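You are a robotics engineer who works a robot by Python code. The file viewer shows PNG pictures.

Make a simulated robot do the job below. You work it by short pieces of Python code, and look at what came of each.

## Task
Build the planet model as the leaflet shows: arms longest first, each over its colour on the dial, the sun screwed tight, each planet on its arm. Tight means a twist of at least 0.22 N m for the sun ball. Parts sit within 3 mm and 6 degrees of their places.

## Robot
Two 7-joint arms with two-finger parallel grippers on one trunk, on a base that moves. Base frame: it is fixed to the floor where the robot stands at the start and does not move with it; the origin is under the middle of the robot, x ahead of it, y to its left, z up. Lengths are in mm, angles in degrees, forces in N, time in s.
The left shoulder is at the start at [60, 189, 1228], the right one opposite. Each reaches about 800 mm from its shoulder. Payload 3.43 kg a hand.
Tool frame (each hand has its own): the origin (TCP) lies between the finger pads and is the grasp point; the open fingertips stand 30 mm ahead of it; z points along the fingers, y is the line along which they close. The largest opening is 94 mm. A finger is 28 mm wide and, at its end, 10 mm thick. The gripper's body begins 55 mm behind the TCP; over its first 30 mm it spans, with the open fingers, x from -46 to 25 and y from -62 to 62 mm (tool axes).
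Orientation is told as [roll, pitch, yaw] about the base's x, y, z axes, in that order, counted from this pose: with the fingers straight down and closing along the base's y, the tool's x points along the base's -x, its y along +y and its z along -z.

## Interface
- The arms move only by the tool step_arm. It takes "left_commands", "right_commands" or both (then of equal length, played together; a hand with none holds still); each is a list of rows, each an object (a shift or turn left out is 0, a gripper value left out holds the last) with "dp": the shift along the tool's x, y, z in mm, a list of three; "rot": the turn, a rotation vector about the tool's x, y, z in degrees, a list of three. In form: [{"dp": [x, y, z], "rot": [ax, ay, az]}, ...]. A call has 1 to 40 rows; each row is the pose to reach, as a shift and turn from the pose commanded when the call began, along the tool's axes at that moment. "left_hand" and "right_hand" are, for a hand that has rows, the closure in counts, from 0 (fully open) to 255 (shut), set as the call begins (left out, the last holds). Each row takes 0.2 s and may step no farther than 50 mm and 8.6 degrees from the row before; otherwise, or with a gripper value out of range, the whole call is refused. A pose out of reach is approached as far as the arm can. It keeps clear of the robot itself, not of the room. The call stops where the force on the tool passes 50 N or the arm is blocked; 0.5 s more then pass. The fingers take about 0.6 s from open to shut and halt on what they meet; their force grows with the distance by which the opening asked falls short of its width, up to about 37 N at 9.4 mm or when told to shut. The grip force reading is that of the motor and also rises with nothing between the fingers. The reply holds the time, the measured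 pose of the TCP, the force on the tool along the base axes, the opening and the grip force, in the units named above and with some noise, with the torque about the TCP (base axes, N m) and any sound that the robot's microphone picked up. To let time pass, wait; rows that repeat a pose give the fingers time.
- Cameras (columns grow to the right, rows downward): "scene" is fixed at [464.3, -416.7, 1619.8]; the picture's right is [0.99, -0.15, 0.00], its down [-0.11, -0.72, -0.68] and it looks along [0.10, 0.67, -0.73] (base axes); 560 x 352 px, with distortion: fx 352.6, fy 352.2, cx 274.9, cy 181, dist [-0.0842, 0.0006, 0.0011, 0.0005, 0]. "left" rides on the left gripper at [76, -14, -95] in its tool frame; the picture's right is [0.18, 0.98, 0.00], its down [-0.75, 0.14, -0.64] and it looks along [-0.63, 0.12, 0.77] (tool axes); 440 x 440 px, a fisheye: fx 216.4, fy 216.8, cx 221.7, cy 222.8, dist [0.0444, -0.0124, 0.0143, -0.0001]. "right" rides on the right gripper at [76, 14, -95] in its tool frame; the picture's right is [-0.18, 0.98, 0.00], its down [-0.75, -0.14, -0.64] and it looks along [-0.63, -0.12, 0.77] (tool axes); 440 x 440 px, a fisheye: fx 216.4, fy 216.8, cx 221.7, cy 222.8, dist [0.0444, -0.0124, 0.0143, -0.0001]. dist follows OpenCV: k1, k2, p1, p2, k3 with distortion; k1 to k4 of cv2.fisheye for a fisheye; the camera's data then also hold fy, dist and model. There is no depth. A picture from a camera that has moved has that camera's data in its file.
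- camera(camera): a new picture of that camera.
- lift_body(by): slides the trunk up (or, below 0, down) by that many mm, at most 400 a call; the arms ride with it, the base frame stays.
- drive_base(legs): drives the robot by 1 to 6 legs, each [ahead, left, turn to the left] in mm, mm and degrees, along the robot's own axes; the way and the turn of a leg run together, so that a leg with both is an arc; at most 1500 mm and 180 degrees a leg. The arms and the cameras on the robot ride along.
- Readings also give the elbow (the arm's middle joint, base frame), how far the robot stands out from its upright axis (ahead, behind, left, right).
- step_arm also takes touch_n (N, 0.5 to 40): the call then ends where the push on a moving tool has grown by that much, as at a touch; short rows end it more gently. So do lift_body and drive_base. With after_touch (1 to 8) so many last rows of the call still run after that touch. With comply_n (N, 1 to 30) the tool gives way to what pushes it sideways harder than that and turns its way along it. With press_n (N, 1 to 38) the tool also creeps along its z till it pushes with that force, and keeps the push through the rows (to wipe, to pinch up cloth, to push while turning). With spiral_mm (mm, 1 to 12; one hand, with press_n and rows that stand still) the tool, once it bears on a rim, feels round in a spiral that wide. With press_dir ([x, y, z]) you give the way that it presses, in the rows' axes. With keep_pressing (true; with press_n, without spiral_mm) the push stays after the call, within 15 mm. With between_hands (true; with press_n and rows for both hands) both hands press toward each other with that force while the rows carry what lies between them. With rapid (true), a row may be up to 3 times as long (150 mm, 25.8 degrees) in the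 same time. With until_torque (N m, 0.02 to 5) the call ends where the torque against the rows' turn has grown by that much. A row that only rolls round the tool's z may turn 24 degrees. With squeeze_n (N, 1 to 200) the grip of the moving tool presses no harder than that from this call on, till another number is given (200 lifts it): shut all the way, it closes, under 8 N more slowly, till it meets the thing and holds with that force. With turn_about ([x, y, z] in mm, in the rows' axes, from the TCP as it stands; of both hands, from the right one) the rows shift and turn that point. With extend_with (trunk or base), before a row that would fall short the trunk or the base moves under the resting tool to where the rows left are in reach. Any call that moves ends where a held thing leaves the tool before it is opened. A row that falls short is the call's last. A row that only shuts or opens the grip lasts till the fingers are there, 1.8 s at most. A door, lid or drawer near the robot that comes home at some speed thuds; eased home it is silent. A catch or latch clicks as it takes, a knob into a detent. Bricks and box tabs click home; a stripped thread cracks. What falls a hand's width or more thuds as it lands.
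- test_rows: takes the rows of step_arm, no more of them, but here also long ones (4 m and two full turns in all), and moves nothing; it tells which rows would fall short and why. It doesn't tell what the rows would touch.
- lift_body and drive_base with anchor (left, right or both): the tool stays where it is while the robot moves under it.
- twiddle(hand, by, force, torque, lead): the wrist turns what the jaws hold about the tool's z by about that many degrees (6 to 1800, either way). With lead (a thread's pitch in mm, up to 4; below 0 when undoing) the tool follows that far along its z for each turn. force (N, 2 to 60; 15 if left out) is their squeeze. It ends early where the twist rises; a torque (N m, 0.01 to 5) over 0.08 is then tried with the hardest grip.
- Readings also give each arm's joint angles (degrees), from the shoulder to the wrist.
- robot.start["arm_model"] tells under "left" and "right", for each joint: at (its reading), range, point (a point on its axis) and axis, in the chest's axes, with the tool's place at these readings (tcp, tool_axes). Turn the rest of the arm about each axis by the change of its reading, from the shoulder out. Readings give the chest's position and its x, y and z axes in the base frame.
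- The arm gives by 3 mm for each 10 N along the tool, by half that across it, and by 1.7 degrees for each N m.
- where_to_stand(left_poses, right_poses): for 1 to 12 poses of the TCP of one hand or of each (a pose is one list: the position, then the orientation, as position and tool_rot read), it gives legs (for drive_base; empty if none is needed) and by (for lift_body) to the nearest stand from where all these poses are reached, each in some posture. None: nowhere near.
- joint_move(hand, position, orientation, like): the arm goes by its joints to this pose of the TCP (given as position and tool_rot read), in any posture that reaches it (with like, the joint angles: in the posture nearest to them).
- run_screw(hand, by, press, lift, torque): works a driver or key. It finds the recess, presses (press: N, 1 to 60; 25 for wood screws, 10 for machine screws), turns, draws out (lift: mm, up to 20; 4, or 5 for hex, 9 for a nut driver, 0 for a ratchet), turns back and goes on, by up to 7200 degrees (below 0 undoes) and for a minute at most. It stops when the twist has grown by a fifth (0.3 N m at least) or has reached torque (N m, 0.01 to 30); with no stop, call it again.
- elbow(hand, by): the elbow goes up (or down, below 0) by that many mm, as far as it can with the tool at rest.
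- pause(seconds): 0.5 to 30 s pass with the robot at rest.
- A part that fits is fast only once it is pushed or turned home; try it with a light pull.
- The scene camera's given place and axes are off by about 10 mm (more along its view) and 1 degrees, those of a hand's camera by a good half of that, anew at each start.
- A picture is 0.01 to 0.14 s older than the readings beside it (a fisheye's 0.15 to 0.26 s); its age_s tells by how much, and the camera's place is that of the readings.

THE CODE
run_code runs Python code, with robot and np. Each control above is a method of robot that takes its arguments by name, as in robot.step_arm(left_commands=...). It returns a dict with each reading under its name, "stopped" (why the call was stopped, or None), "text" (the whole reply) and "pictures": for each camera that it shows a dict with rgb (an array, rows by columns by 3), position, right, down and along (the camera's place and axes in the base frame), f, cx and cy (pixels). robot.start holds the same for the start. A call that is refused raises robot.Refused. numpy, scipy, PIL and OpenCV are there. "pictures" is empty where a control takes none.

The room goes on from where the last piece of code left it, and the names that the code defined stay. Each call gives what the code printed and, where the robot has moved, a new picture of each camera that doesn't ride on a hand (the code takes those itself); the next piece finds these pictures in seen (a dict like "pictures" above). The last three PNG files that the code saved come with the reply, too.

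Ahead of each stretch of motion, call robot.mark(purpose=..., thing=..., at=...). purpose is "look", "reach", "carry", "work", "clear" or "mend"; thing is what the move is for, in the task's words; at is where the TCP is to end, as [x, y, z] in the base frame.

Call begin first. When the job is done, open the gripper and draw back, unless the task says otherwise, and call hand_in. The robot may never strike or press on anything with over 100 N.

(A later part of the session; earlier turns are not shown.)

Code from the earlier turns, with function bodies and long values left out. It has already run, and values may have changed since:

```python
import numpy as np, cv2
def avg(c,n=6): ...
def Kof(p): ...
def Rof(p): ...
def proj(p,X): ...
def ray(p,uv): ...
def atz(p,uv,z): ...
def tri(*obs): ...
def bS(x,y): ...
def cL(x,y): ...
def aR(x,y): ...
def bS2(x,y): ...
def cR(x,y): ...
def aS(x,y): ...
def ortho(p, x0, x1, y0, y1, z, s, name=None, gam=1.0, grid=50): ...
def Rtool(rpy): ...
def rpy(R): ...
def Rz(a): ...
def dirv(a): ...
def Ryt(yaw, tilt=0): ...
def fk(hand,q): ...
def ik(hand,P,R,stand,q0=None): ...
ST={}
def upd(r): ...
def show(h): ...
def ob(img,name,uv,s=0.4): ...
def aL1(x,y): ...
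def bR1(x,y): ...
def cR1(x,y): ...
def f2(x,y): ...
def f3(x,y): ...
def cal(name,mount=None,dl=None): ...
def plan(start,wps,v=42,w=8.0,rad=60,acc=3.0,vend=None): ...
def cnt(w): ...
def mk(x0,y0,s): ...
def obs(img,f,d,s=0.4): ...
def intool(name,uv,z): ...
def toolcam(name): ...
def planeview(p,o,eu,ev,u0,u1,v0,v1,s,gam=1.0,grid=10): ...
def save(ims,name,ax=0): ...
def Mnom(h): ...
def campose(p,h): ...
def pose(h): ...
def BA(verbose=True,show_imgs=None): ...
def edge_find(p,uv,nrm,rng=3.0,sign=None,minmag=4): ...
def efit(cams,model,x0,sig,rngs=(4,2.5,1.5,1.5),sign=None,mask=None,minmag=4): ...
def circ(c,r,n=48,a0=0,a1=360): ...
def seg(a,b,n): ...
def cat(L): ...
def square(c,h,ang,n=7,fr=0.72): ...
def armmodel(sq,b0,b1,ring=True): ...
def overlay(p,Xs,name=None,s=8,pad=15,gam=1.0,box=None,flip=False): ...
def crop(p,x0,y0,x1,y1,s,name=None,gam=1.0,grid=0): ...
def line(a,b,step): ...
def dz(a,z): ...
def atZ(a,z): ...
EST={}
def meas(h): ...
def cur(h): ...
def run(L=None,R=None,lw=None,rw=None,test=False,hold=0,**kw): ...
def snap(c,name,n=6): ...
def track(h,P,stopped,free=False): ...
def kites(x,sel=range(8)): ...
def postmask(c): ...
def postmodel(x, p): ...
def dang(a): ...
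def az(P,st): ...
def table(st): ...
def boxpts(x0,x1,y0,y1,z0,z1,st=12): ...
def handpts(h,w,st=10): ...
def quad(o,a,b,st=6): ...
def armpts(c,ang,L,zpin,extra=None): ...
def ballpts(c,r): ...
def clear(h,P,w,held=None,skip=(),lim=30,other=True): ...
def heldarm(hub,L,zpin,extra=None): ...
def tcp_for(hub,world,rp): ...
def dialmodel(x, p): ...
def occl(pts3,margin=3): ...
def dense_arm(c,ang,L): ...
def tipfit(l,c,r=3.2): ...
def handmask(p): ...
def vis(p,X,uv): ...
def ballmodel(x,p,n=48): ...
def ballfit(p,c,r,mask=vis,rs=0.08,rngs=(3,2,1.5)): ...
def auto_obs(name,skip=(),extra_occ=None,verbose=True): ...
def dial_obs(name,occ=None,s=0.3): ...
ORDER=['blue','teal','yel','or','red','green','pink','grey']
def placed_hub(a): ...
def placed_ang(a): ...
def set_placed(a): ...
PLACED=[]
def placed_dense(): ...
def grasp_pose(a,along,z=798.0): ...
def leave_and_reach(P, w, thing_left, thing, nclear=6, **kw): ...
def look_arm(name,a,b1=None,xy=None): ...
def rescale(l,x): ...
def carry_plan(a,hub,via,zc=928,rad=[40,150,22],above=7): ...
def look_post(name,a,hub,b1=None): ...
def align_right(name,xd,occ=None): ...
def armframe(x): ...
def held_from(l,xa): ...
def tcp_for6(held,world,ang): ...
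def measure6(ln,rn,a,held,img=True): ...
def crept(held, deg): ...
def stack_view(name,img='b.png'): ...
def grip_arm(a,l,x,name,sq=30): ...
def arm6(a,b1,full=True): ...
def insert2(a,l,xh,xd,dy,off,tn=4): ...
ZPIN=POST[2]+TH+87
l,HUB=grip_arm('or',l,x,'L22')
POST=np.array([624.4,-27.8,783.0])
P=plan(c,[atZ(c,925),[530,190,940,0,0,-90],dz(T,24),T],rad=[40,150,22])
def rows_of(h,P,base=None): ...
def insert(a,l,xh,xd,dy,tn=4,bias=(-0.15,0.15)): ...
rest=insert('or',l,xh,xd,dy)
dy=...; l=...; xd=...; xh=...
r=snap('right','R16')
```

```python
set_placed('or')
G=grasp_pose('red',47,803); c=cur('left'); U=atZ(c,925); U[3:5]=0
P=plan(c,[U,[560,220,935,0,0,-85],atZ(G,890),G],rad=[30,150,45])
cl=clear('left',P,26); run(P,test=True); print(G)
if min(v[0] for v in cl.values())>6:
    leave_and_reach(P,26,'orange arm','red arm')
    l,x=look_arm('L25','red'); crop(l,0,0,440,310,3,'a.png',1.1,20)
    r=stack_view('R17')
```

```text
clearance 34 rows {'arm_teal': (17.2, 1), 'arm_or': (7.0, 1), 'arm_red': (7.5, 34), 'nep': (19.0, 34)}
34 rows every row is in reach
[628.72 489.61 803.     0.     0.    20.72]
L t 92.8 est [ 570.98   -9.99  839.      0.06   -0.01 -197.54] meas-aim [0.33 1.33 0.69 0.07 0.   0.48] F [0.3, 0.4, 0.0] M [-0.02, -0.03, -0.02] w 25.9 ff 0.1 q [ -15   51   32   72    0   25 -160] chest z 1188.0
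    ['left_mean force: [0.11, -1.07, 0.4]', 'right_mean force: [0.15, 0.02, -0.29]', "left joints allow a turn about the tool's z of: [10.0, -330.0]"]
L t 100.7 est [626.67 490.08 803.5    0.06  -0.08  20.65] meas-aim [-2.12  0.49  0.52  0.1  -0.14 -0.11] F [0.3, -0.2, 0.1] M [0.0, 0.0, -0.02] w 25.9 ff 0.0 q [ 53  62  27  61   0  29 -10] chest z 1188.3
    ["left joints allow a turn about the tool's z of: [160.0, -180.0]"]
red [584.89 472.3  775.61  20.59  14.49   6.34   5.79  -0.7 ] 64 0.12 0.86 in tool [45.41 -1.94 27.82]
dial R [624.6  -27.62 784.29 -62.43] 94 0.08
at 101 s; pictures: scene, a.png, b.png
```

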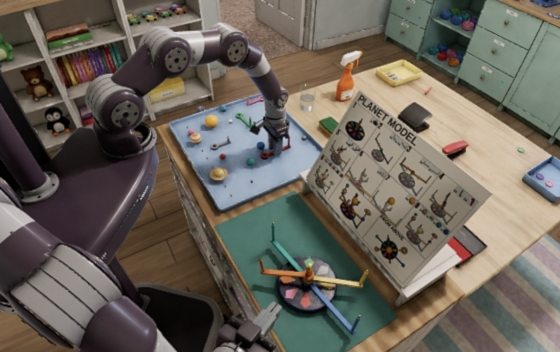

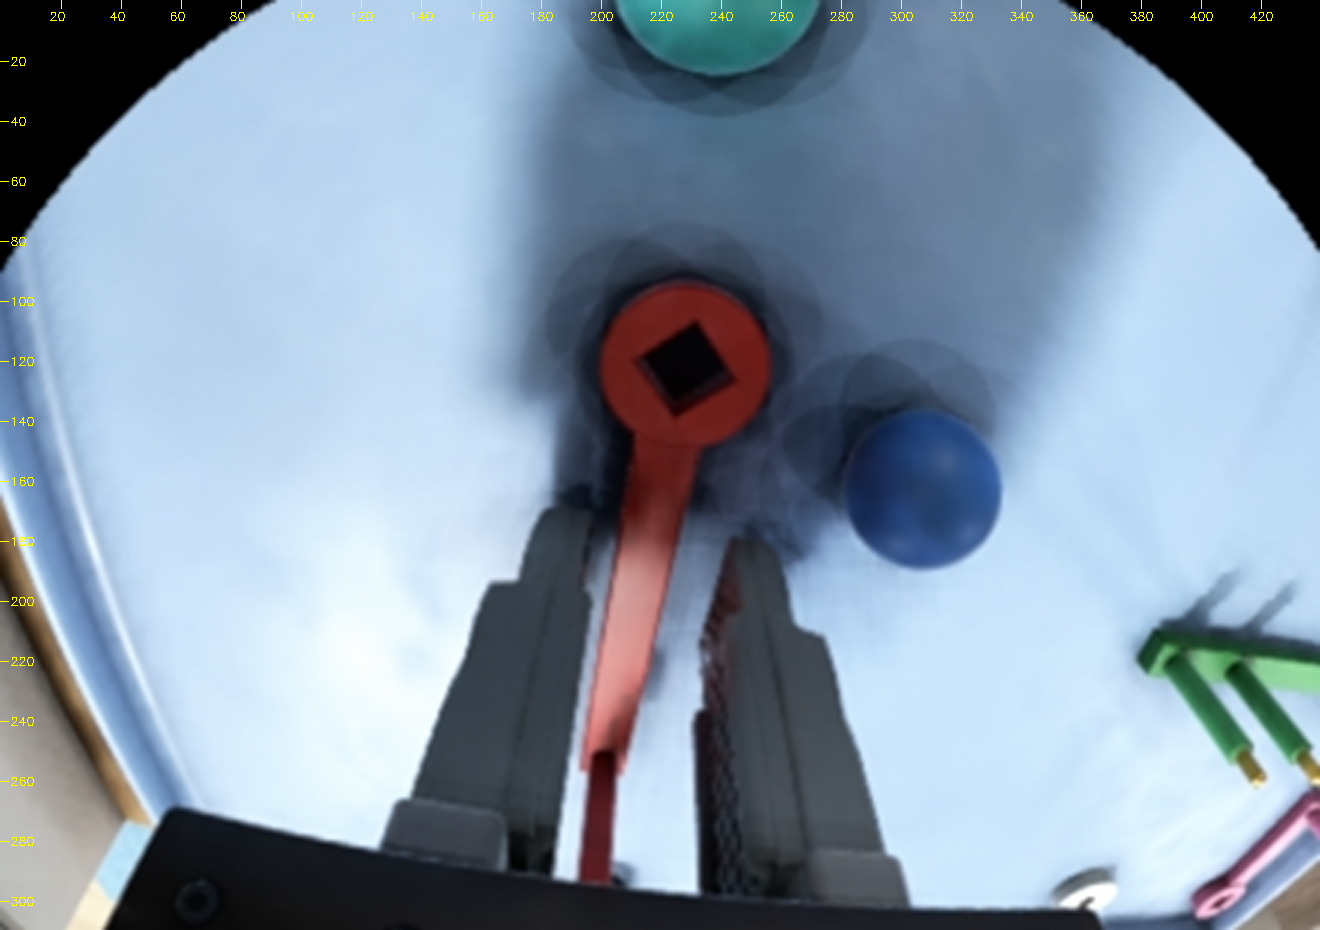

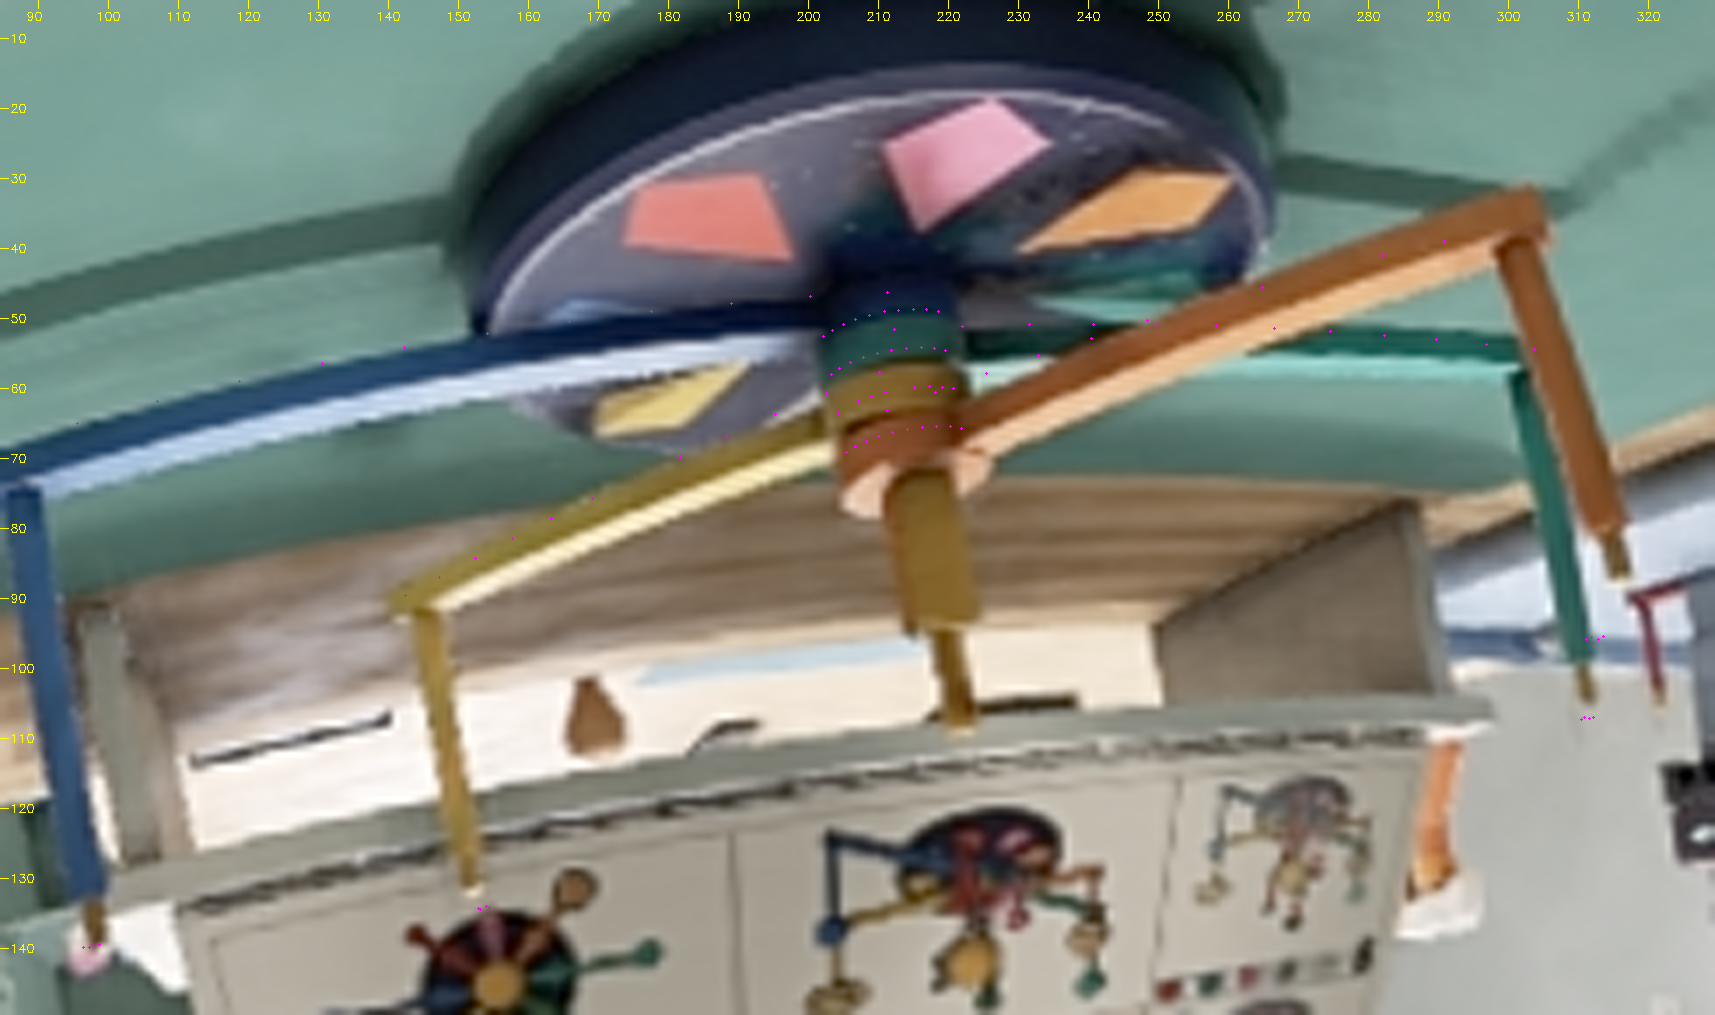

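```python
TH=8.4
l,HUB=grip_arm('red',l,x,'L26')
c=cur('left'); T=tcp_for(HUB,POST+[0,0,89.5+7+TH],[0,0,-107.5])
P=plan(c,[atZ(c,925),[560,220,940,0,0,-45],dz(T,24),T],rad=[40,150,22])
cl=clear('left',P,11,heldarm(HUB,100,ZPIN-placed_hub('red')[2]),skip=['arm_red']); r=run(P,test=True)
if min(v[0] for v in cl.values())>8 and 'every row' in r['text'] and 9<ST['left_width']<12:
    robot.mark(purpose='carry',thing='red arm',at=[float(P[-1][0]),float(P[-1][1]),846])
    run(P)
    l,xh,xd,dy=look_post('L27','red',HUB)
    r=snap('right','R18'); crop(r,130,10,370,220,5,'c.png',0.7,10)
```

```text
scaled hub in tool [46.03 -2.13 25.24]
corr [ 0.76 -2.02  0.   -0.06  0.08 -0.07] expected touch 798.7586001059407
L t 102.8 est [627.49 487.91 796.68   0.02  -0.03  20.61] meas-aim [ 0.12 -0.3   1.93  0.05 -0.08  0.05] F [0.0, 0.7, 2.1] M [-0.01, 0.06, -0.02] w 25.8 ff 0.1 q [ 53  64  27  60   0  29 -10] chest z 1188.3
    ["left joints allow a turn about the tool's z of: [160.0, -180.0]", "stopped in row 6 (left hand): the force on the tool changed by as much as was asked; the commanded pose now lies on the row's line, as far along as the tool got"]
L t 103.6 est [627.49 487.86 796.69   0.01  -0.01  20.59] meas-aim [ 0.01 -0.13  0.03 -0.02  0.07 -0.05] F [0.0, -0.7, 0.9] M [0.01, -0.08, 0.01] w 10.9 ff 29.2 q [ 53  64  27  60   0  29 -10] chest z 1188.3
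    ['left_mean force: [0.02, 0.36, 1.07]', 'right_mean force: [0.21, 0.08, -0.02]', "left joints allow a turn about the tool's z of: [160.0, -180.0]"]
[585.57 472.36 775.09  19.95  14.49   6.34   6.25  -0.7 ] 0.11 0.94 hub in tool [44.7   0.23 21.59] scaled [45.35 -0.02 19.16] yaw off -0.6401138150313272
clearance 22 rows {'post': (12.5, 22), 'arm_teal': (28.9, 17), 'nep': (20.7, 1)}
22 rows every row is in reach
L t 109.0 est [ 613.51  -70.85  907.57    0.12   -0.07 -107.32] meas-aim [ 2.87 -0.25 -1.11  0.2  -0.11  0.3 ] F [0.0, 0.2, -0.2] M [-0.01, -0.01, 0.02] w 10.9 ff 29.0 q [-17  54  21  61   0  43 -67] chest z 1188.0
    ["left joints allow a turn about the tool's z of: [100.0, -240.0]"]
hub [ 626.9   -27.36  886.78 -106.8    13.96    5.99    5.52   -0.7 ] 0.17 0.85 in tool [45.53 -0.21 20.74]
dial [625.57 -27.13 783.2  -62.67] 108 0.09 0.98
offset [-1.33  0.23] yaw -0.87 hub top over dial 103.58
at 109 s; pictures: scene, a.png, b.png, c.png
```

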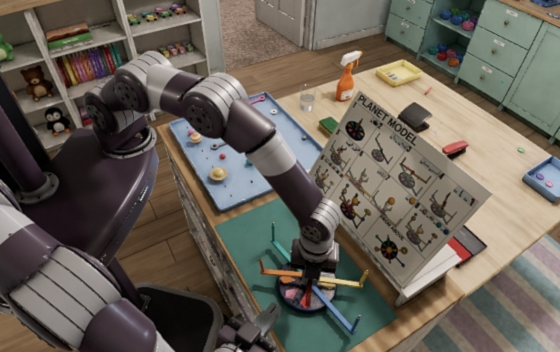

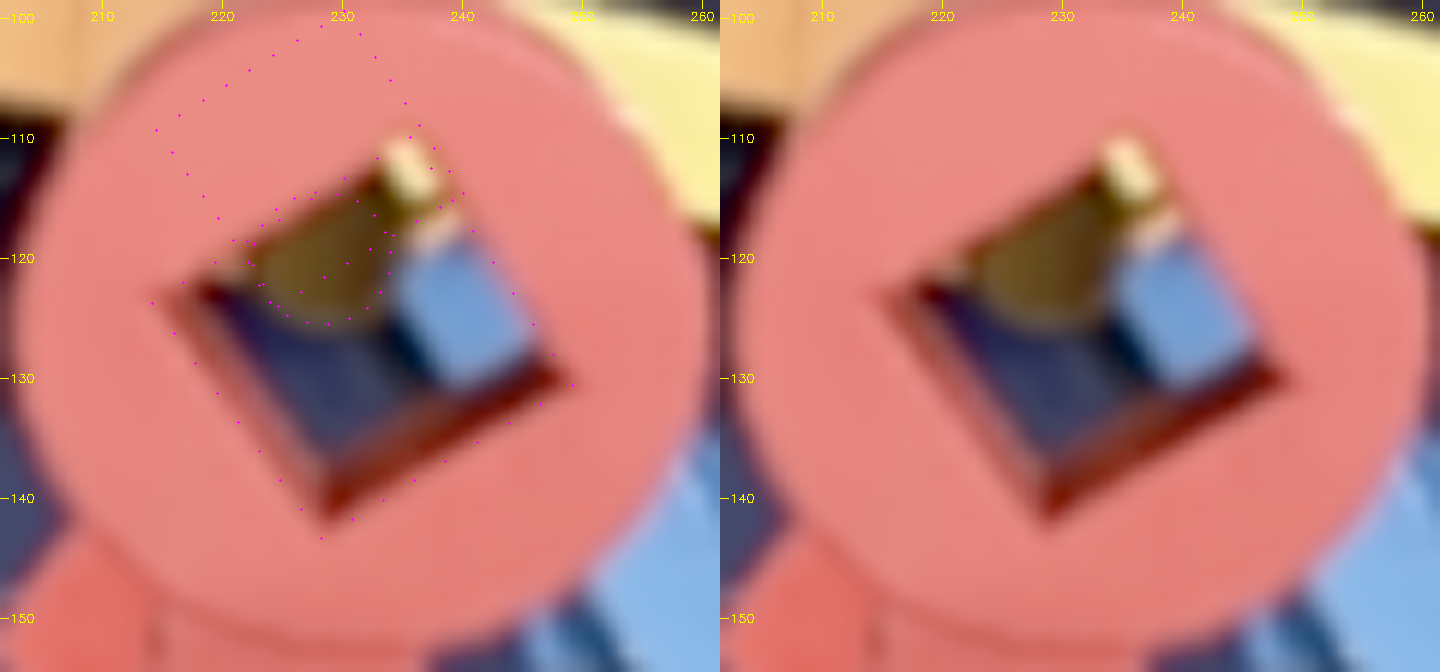

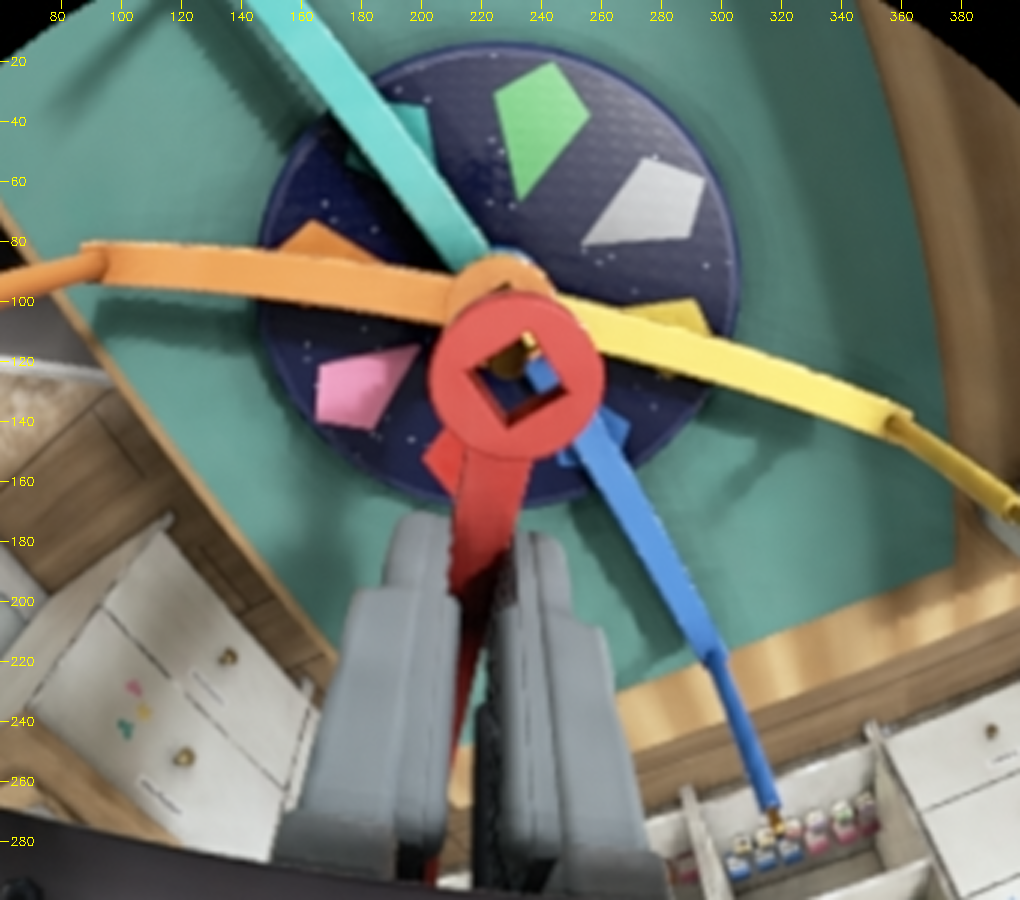

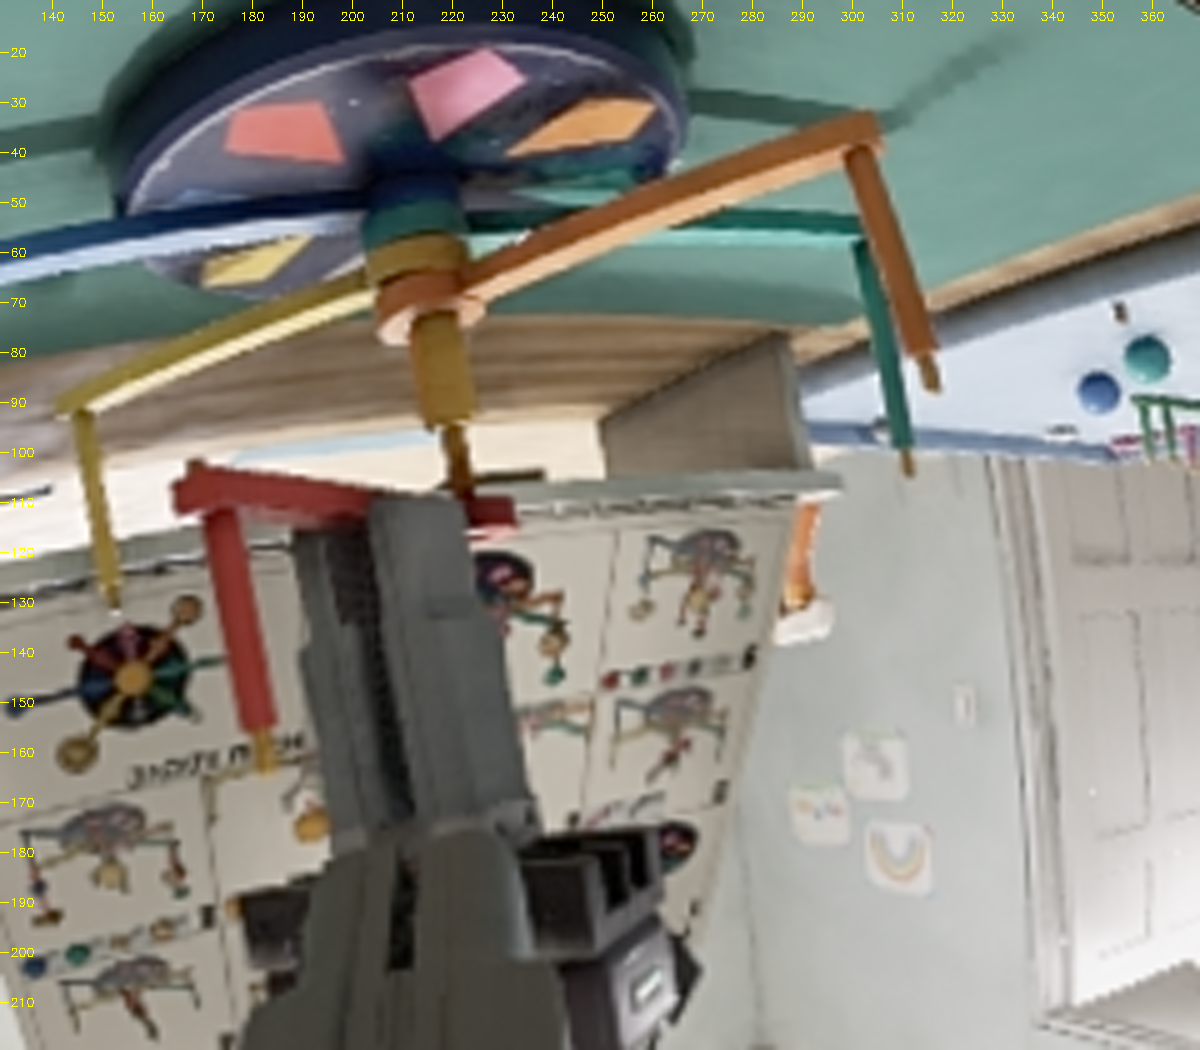

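```python
def hub_at(l,xh,zt=21.4):
    o=l['Rt'].T@(l['position']-l['tcp']); h=l['Rt'].T@(xh[:3]-l['tcp']); h=o+(h-o)*(zt-o[2])/(h[2]-o[2]); y=xh.copy(); y[:3]=l['tcp']+l['Rt']@h; return h,y
def insert(a,l,xh,xd,dy,tn=5.5,bias=(-0.1,0.05)):
    hub=l['Rt'].T@(xh[:3]-l['tcp']); c=cur('left'); tgt=xd[:2]+(l['Rt']@[bias[0],bias[1],0])[:2]
    A=tcp_for(hub,np.r_[tgt,xh[2]],[c[3],c[4],c[5]+(dy if abs(dy)>0.7 else 0)]); k=ORDER.index(a); drop=xh[2]-xd[2]-8.4*(k+1); print('corr',A-c,'drop',drop)
    P=[dz(A,-1),dz(A,-3.5)]+line(dz(A,-3.5),dz(A,-drop-3),5)
    run(P,touch_n=tn); d=c[2]-EST['left'][2]; print('went down',d,'of',drop); return drop-d
HUB,xh=hub_at(l,xh)
rest=insert('red',l,xh,xd,0)
if rest>3:
    l,xh,xd,dy=look_post('L28','red',HUB); xt=tipfit(l,xd[:3]+[0,0,89.5]); print('tip',xt,xt[0][:2]-xh[:2])
r=snap('right','R19'); crop(r,150,10,340,160,7,'c.png',0.7,10);
```

```text
corr [-1.32  0.3   0.    0.    0.    0.  ] drop 60.918894146215166
L t 111.1 est [ 611.98  -70.16  883.42    0.09   -0.12 -107.23] meas-aim [-0.4   0.75 39.76 -0.08 -0.13  0.22] F [-0.7, -0.6, -0.8] M [-0.08, 0.06, 0.03] w 10.9 ff 28.8 q [-17  57  22  59   0  41 -67] chest z 1188.0
    ["left joints allow a turn about the tool's z of: [100.0, -240.0]", "stopped in row 8 (left hand): the force on the tool changed by as much as was asked; the commanded pose now lies on the row's line, as far along as the tool got"]
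went down 24.15730033789032 of 60.918894146215166
hub [ 625.27  -26.78  861.92 -107.96   14.09    6.16    6.09   -0.7 ] 0.17 0.79 in tool [45.42 -0.19 21.4 ]
dial [625.12 -27.45 783.61 -62.73] 114 0.1 0.97
offset [-0.15 -0.68] yaw 0.23 hub top over dial 78.31
tip (array([625.54, -27.31, 873.11,   3.59]), 0.34, 0.68) [ 0.28 -0.54]
at 111 s; pictures: scene, a.png, b.png, c.png
```

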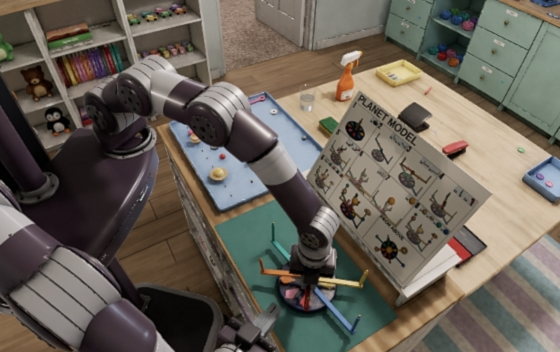

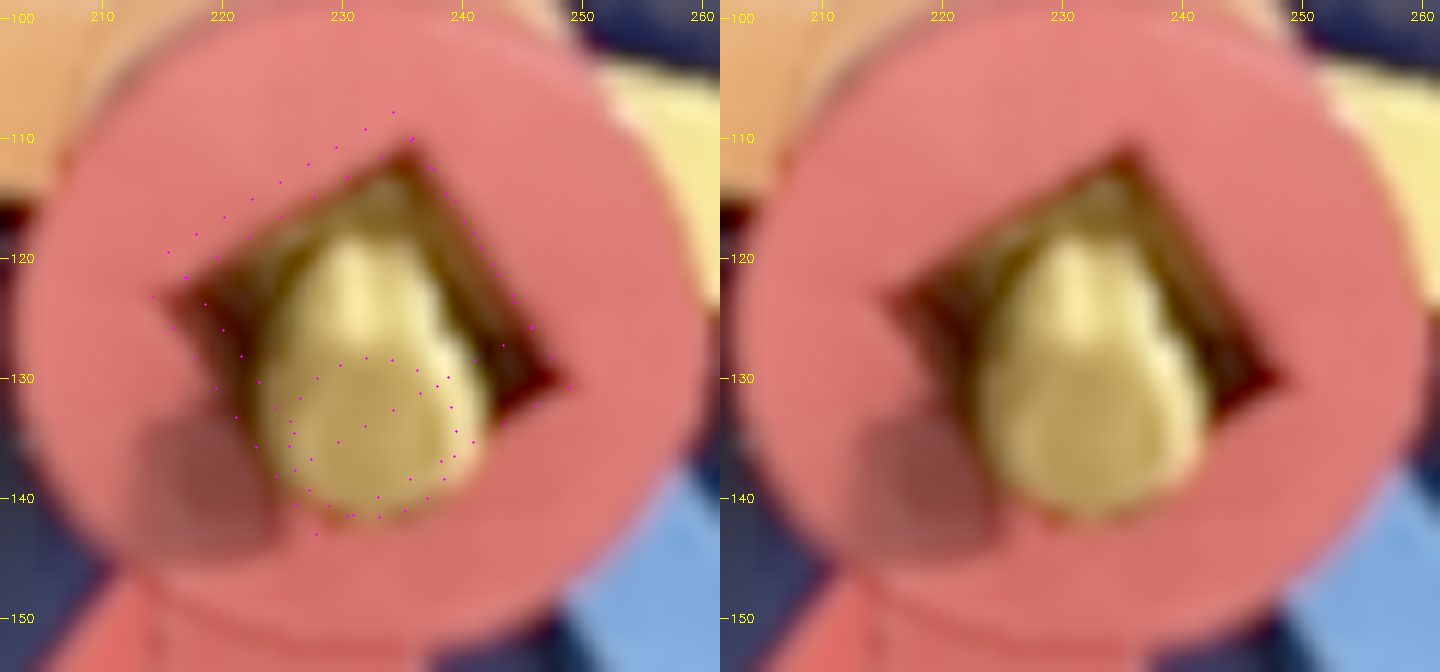

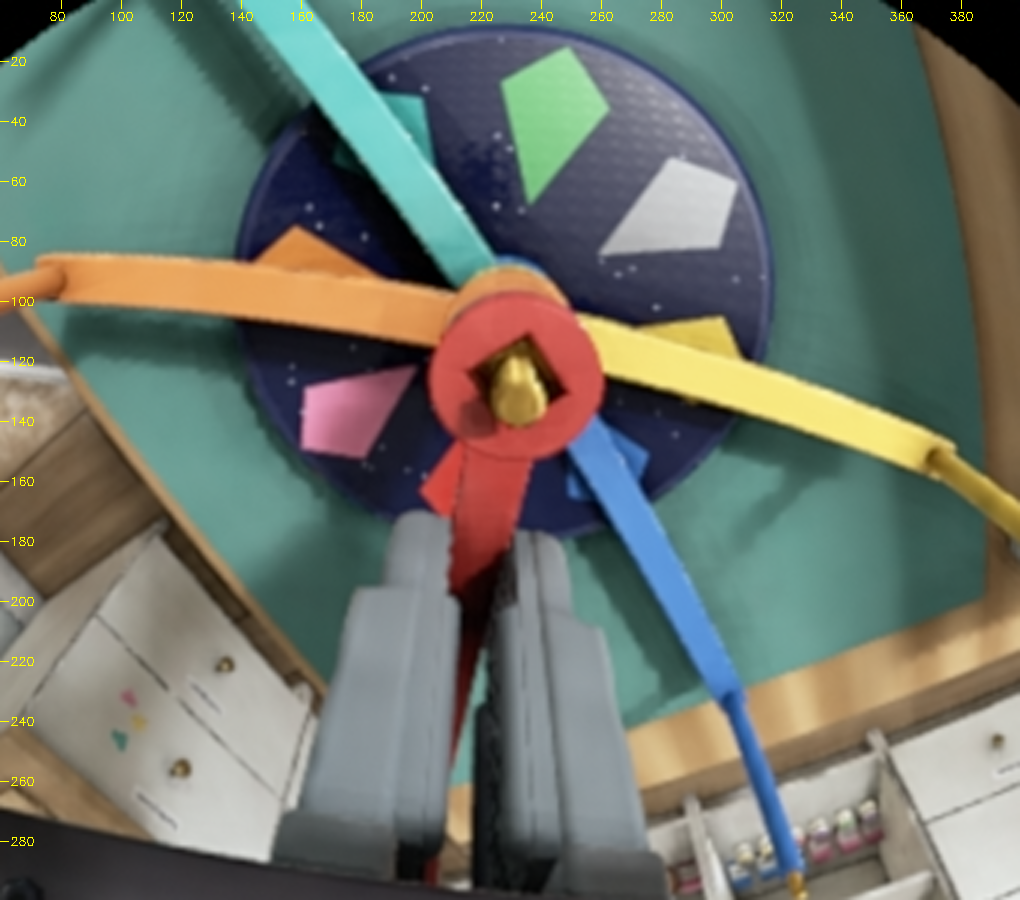

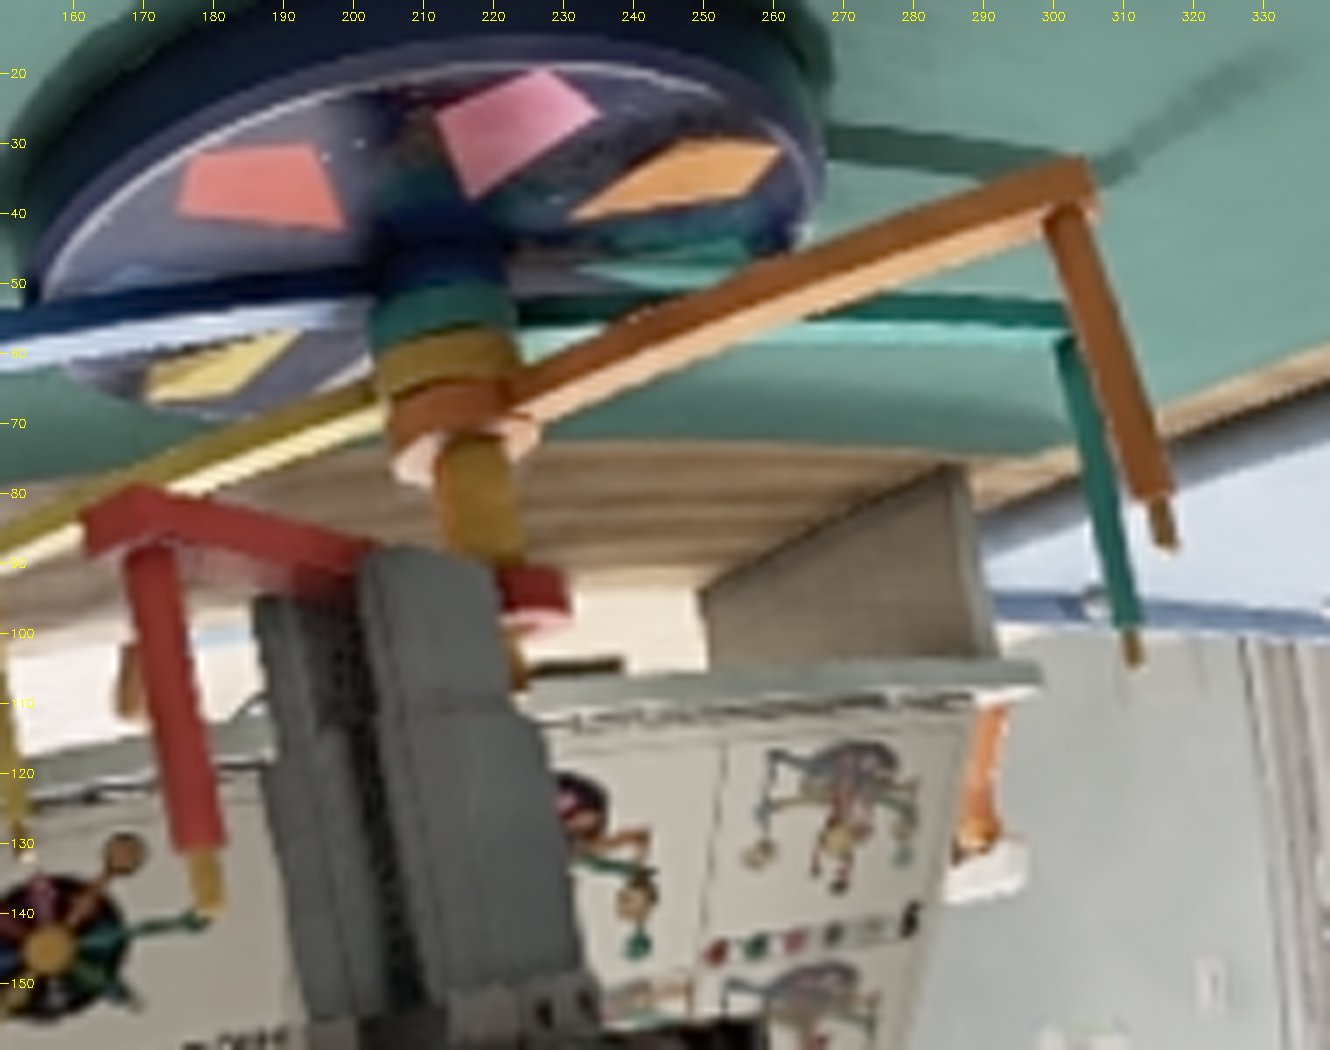

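```python
def insert2(a,l,xh,xd,dy,off,tn=5.5):
    hub=l['Rt'].T@(xh[:3]-l['tcp']); c=cur('left')
    A=tcp_for(hub,np.r_[xh[:2]+off,xh[2]],[c[3],c[4],c[5]+dy]); k=ORDER.index(a); drop=xh[2]-xd[2]-8.4*(k+1); print('corr',A-c,'drop',drop)
    P=[dz(A,0),dz(A,-0.3),dz(A,-1.5),dz(A,-3.5),dz(A,-6.5)]; P=[p for p in P if c[2]-p[2]<drop+2]; P+=line(P[-1],dz(A,-drop-3),5)
    run(P,touch_n=tn); d=c[2]-EST['left'][2]; print('went down',d,'of',drop); return drop-d
rest=insert2('red',l,xh,xd,0,np.array([0.05,-0.6]))
r=snap('right','R20'); crop(r,150,10,340,160,7,'c.png',0.7,10);
l=snap('left','L29'); crop(l,100,0,360,260,4,'b.png',0.8,10);
```

```text
corr [ 0.05 -0.6   0.    0.    0.    0.  ] drop 36.31391045628834
L t 114.2 est [ 611.66  -70.46  851.13    0.1    -0.11 -107.22] meas-aim [-0.99  0.81  7.03  0.03  0.03  0.02] F [-0.5, -0.1, 0.6] M [-0.03, -0.02, 0.03] w 10.9 ff 30.0 q [-18  62  22  56   0  39 -67] chest z 1188.0
    ["left joints allow a turn about the tool's z of: [100.0, -240.0]", "stopped in row 12 (left hand): the force on the tool changed by as much as was asked; the commanded pose now lies on the row's line, as far along as the tool got"]
went down 32.284466959217866 of 36.31391045628834
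at 114 s; pictures: scene, c.png, b.png
```

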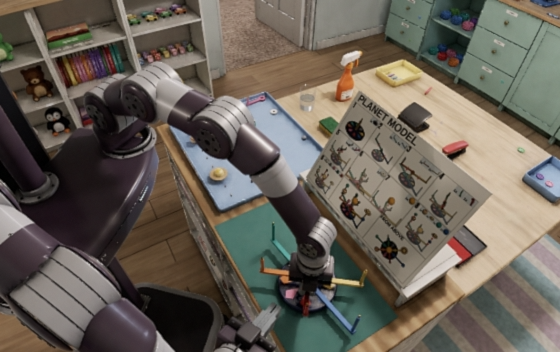

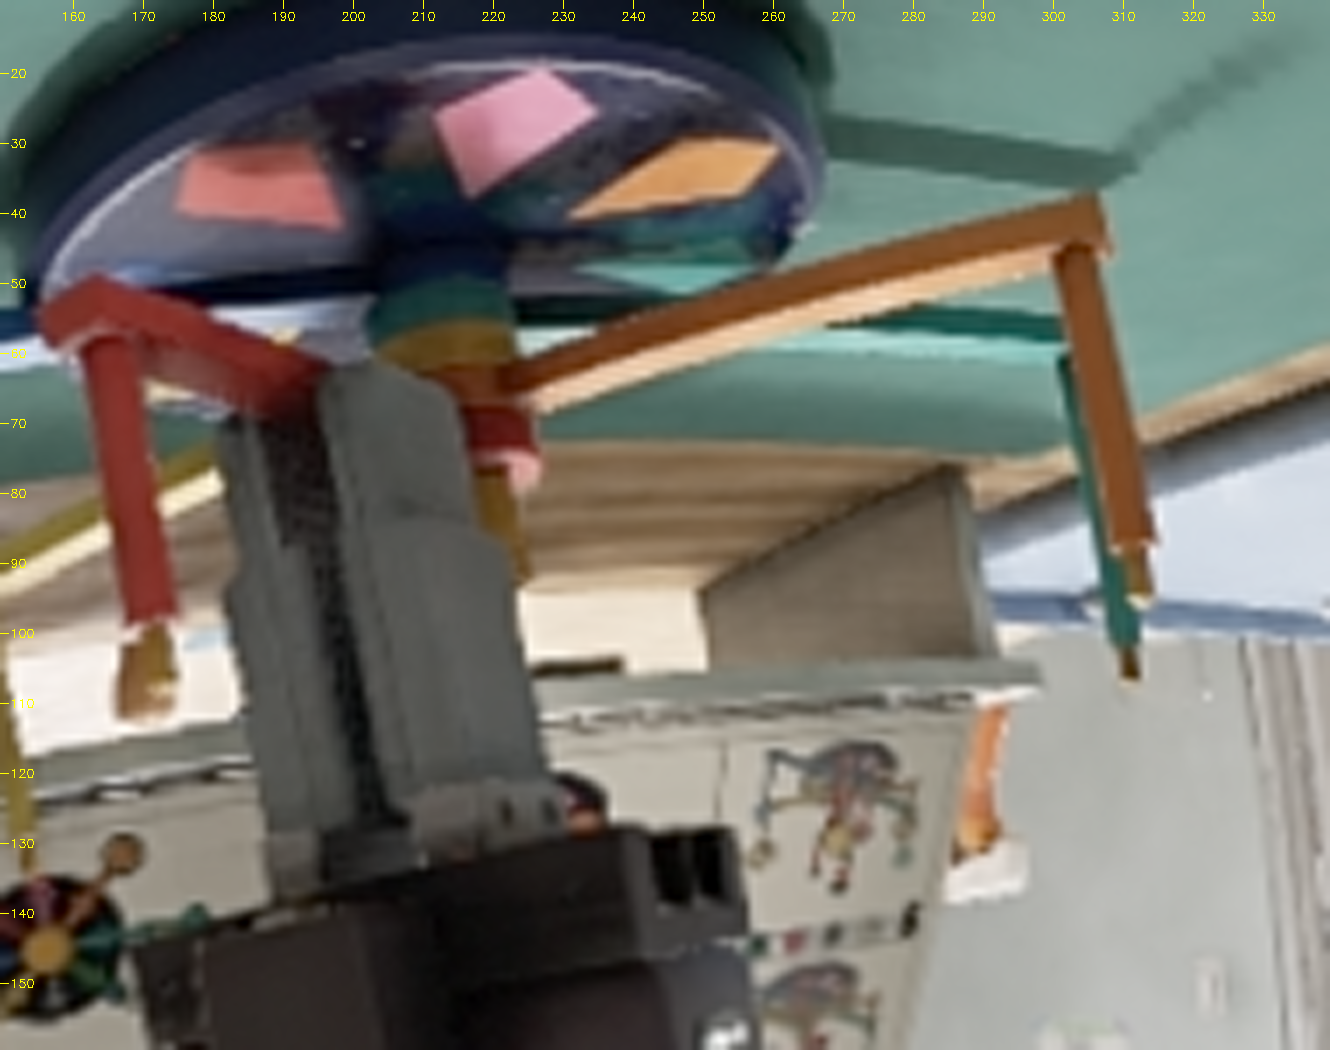

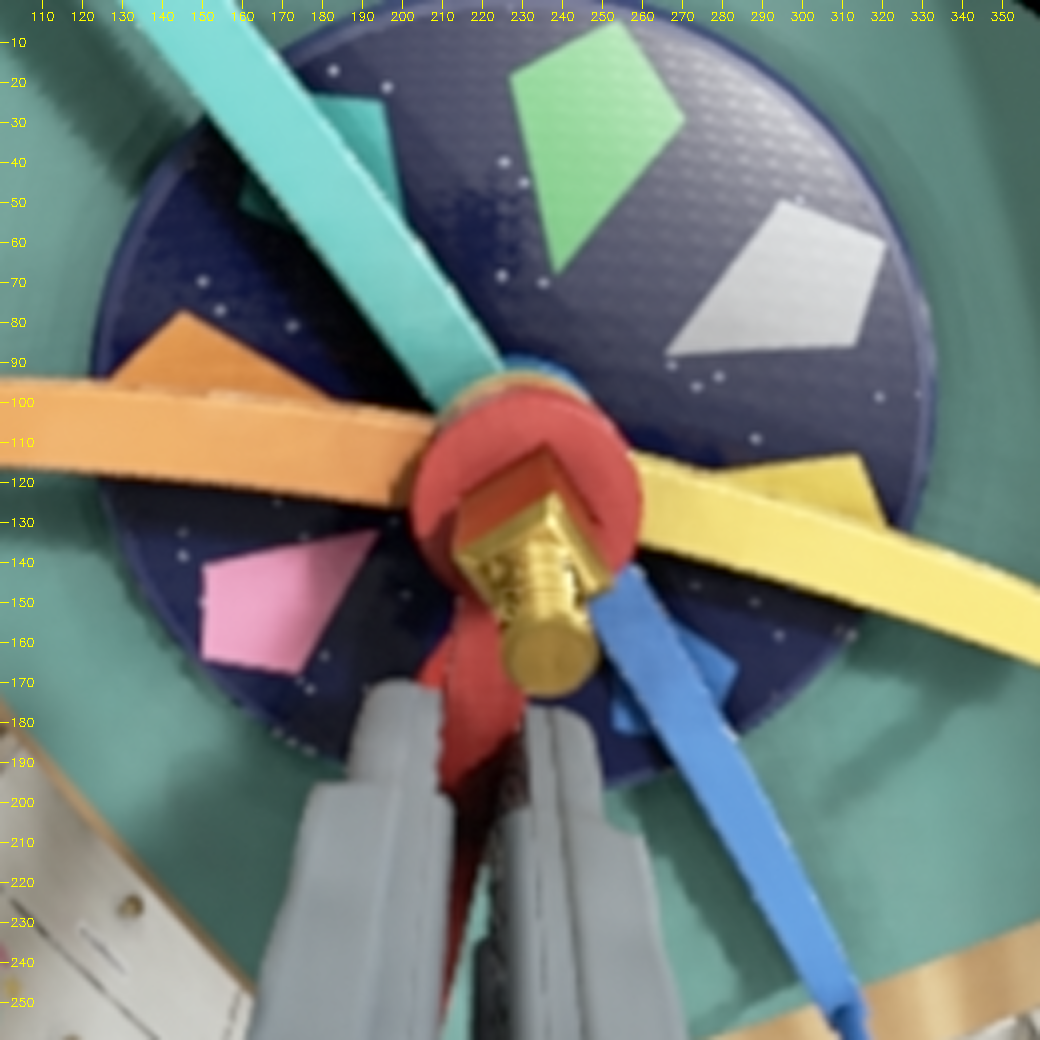

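```python
TH=9.0; ZPIN=POST[2]+95
set_placed('red'); PL_=list(PLACED); PLACED.clear()
for a in PL_: set_placed(a)
G=grasp_pose('green',52,803); c=cur('left'); U=atZ(c,928); U[3:5]=0
P=plan(c,[U,[560,250,935,0,0,-85],atZ(G,885),G],rad=[30,150,45])
cl=clear('left',P,26); r=run(P,test=True); print(G)
if min(v[0] for v in cl.values())>6 and 'every row' in r['text']:
    leave_and_reach(P,26,'red arm','green arm')
    l,x=look_arm('L30','green'); crop(l,0,0,440,310,3,'a.png',1.1,20)
    r=stack_view('R21')
```

```text
clearance 25 rows {'post': (24.9, 4), 'arm_teal': (25.8, 8), 'arm_yel': (24.0, 1), 'arm_or': (19.9, 1), 'arm_red': (6.8, 1), 'arm_green': (7.5, 25), 'moon': (26.4, 25)}
25 rows every row is in reach
[540.51 676.7  803.     0.     0.   -63.15]
L t 114.8 est [ 611.67  -70.64  851.17    0.1    -0.1  -107.21] meas-aim [ 0.03 -0.66  0.13  0.    0.03  0.02] F [0.4, 1.0, 0.5] M [0.01, -0.02, -0.02] w 25.7 ff 0.0 q [-18  63  22  56   0  40 -67] chest z 1188.0
    ['left_mean force: [0.25, 0.14, 0.36]', 'right_mean force: [-0.02, 0.08, 0.22]', "left joints allow a turn about the tool's z of: [100.0, -240.0]"]
L t 120.7 est [542.4  677.06 803.44  -0.12   0.09 -63.36] meas-aim [ 1.97  0.37  0.46 -0.19  0.16 -0.35] F [0.0, 0.7, -0.5] M [-0.04, 0.0, 0.03] w 25.7 ff 0.0 q [  76   78   15   42    0   45 -116] chest z 1188.3
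    ["left joints allow a turn about the tool's z of: [50.0, -280.0]"]
green [517.29 724.72 775.61 -63.44  14.13   6.28   5.88  -0.7 ] 72 0.12 0.81 in tool [53.82 -1.01 27.92]
dial R [624.87 -27.6  784.17 -62.56] 81 0.11
at 121 s; pictures: scene, a.png, b.png
```

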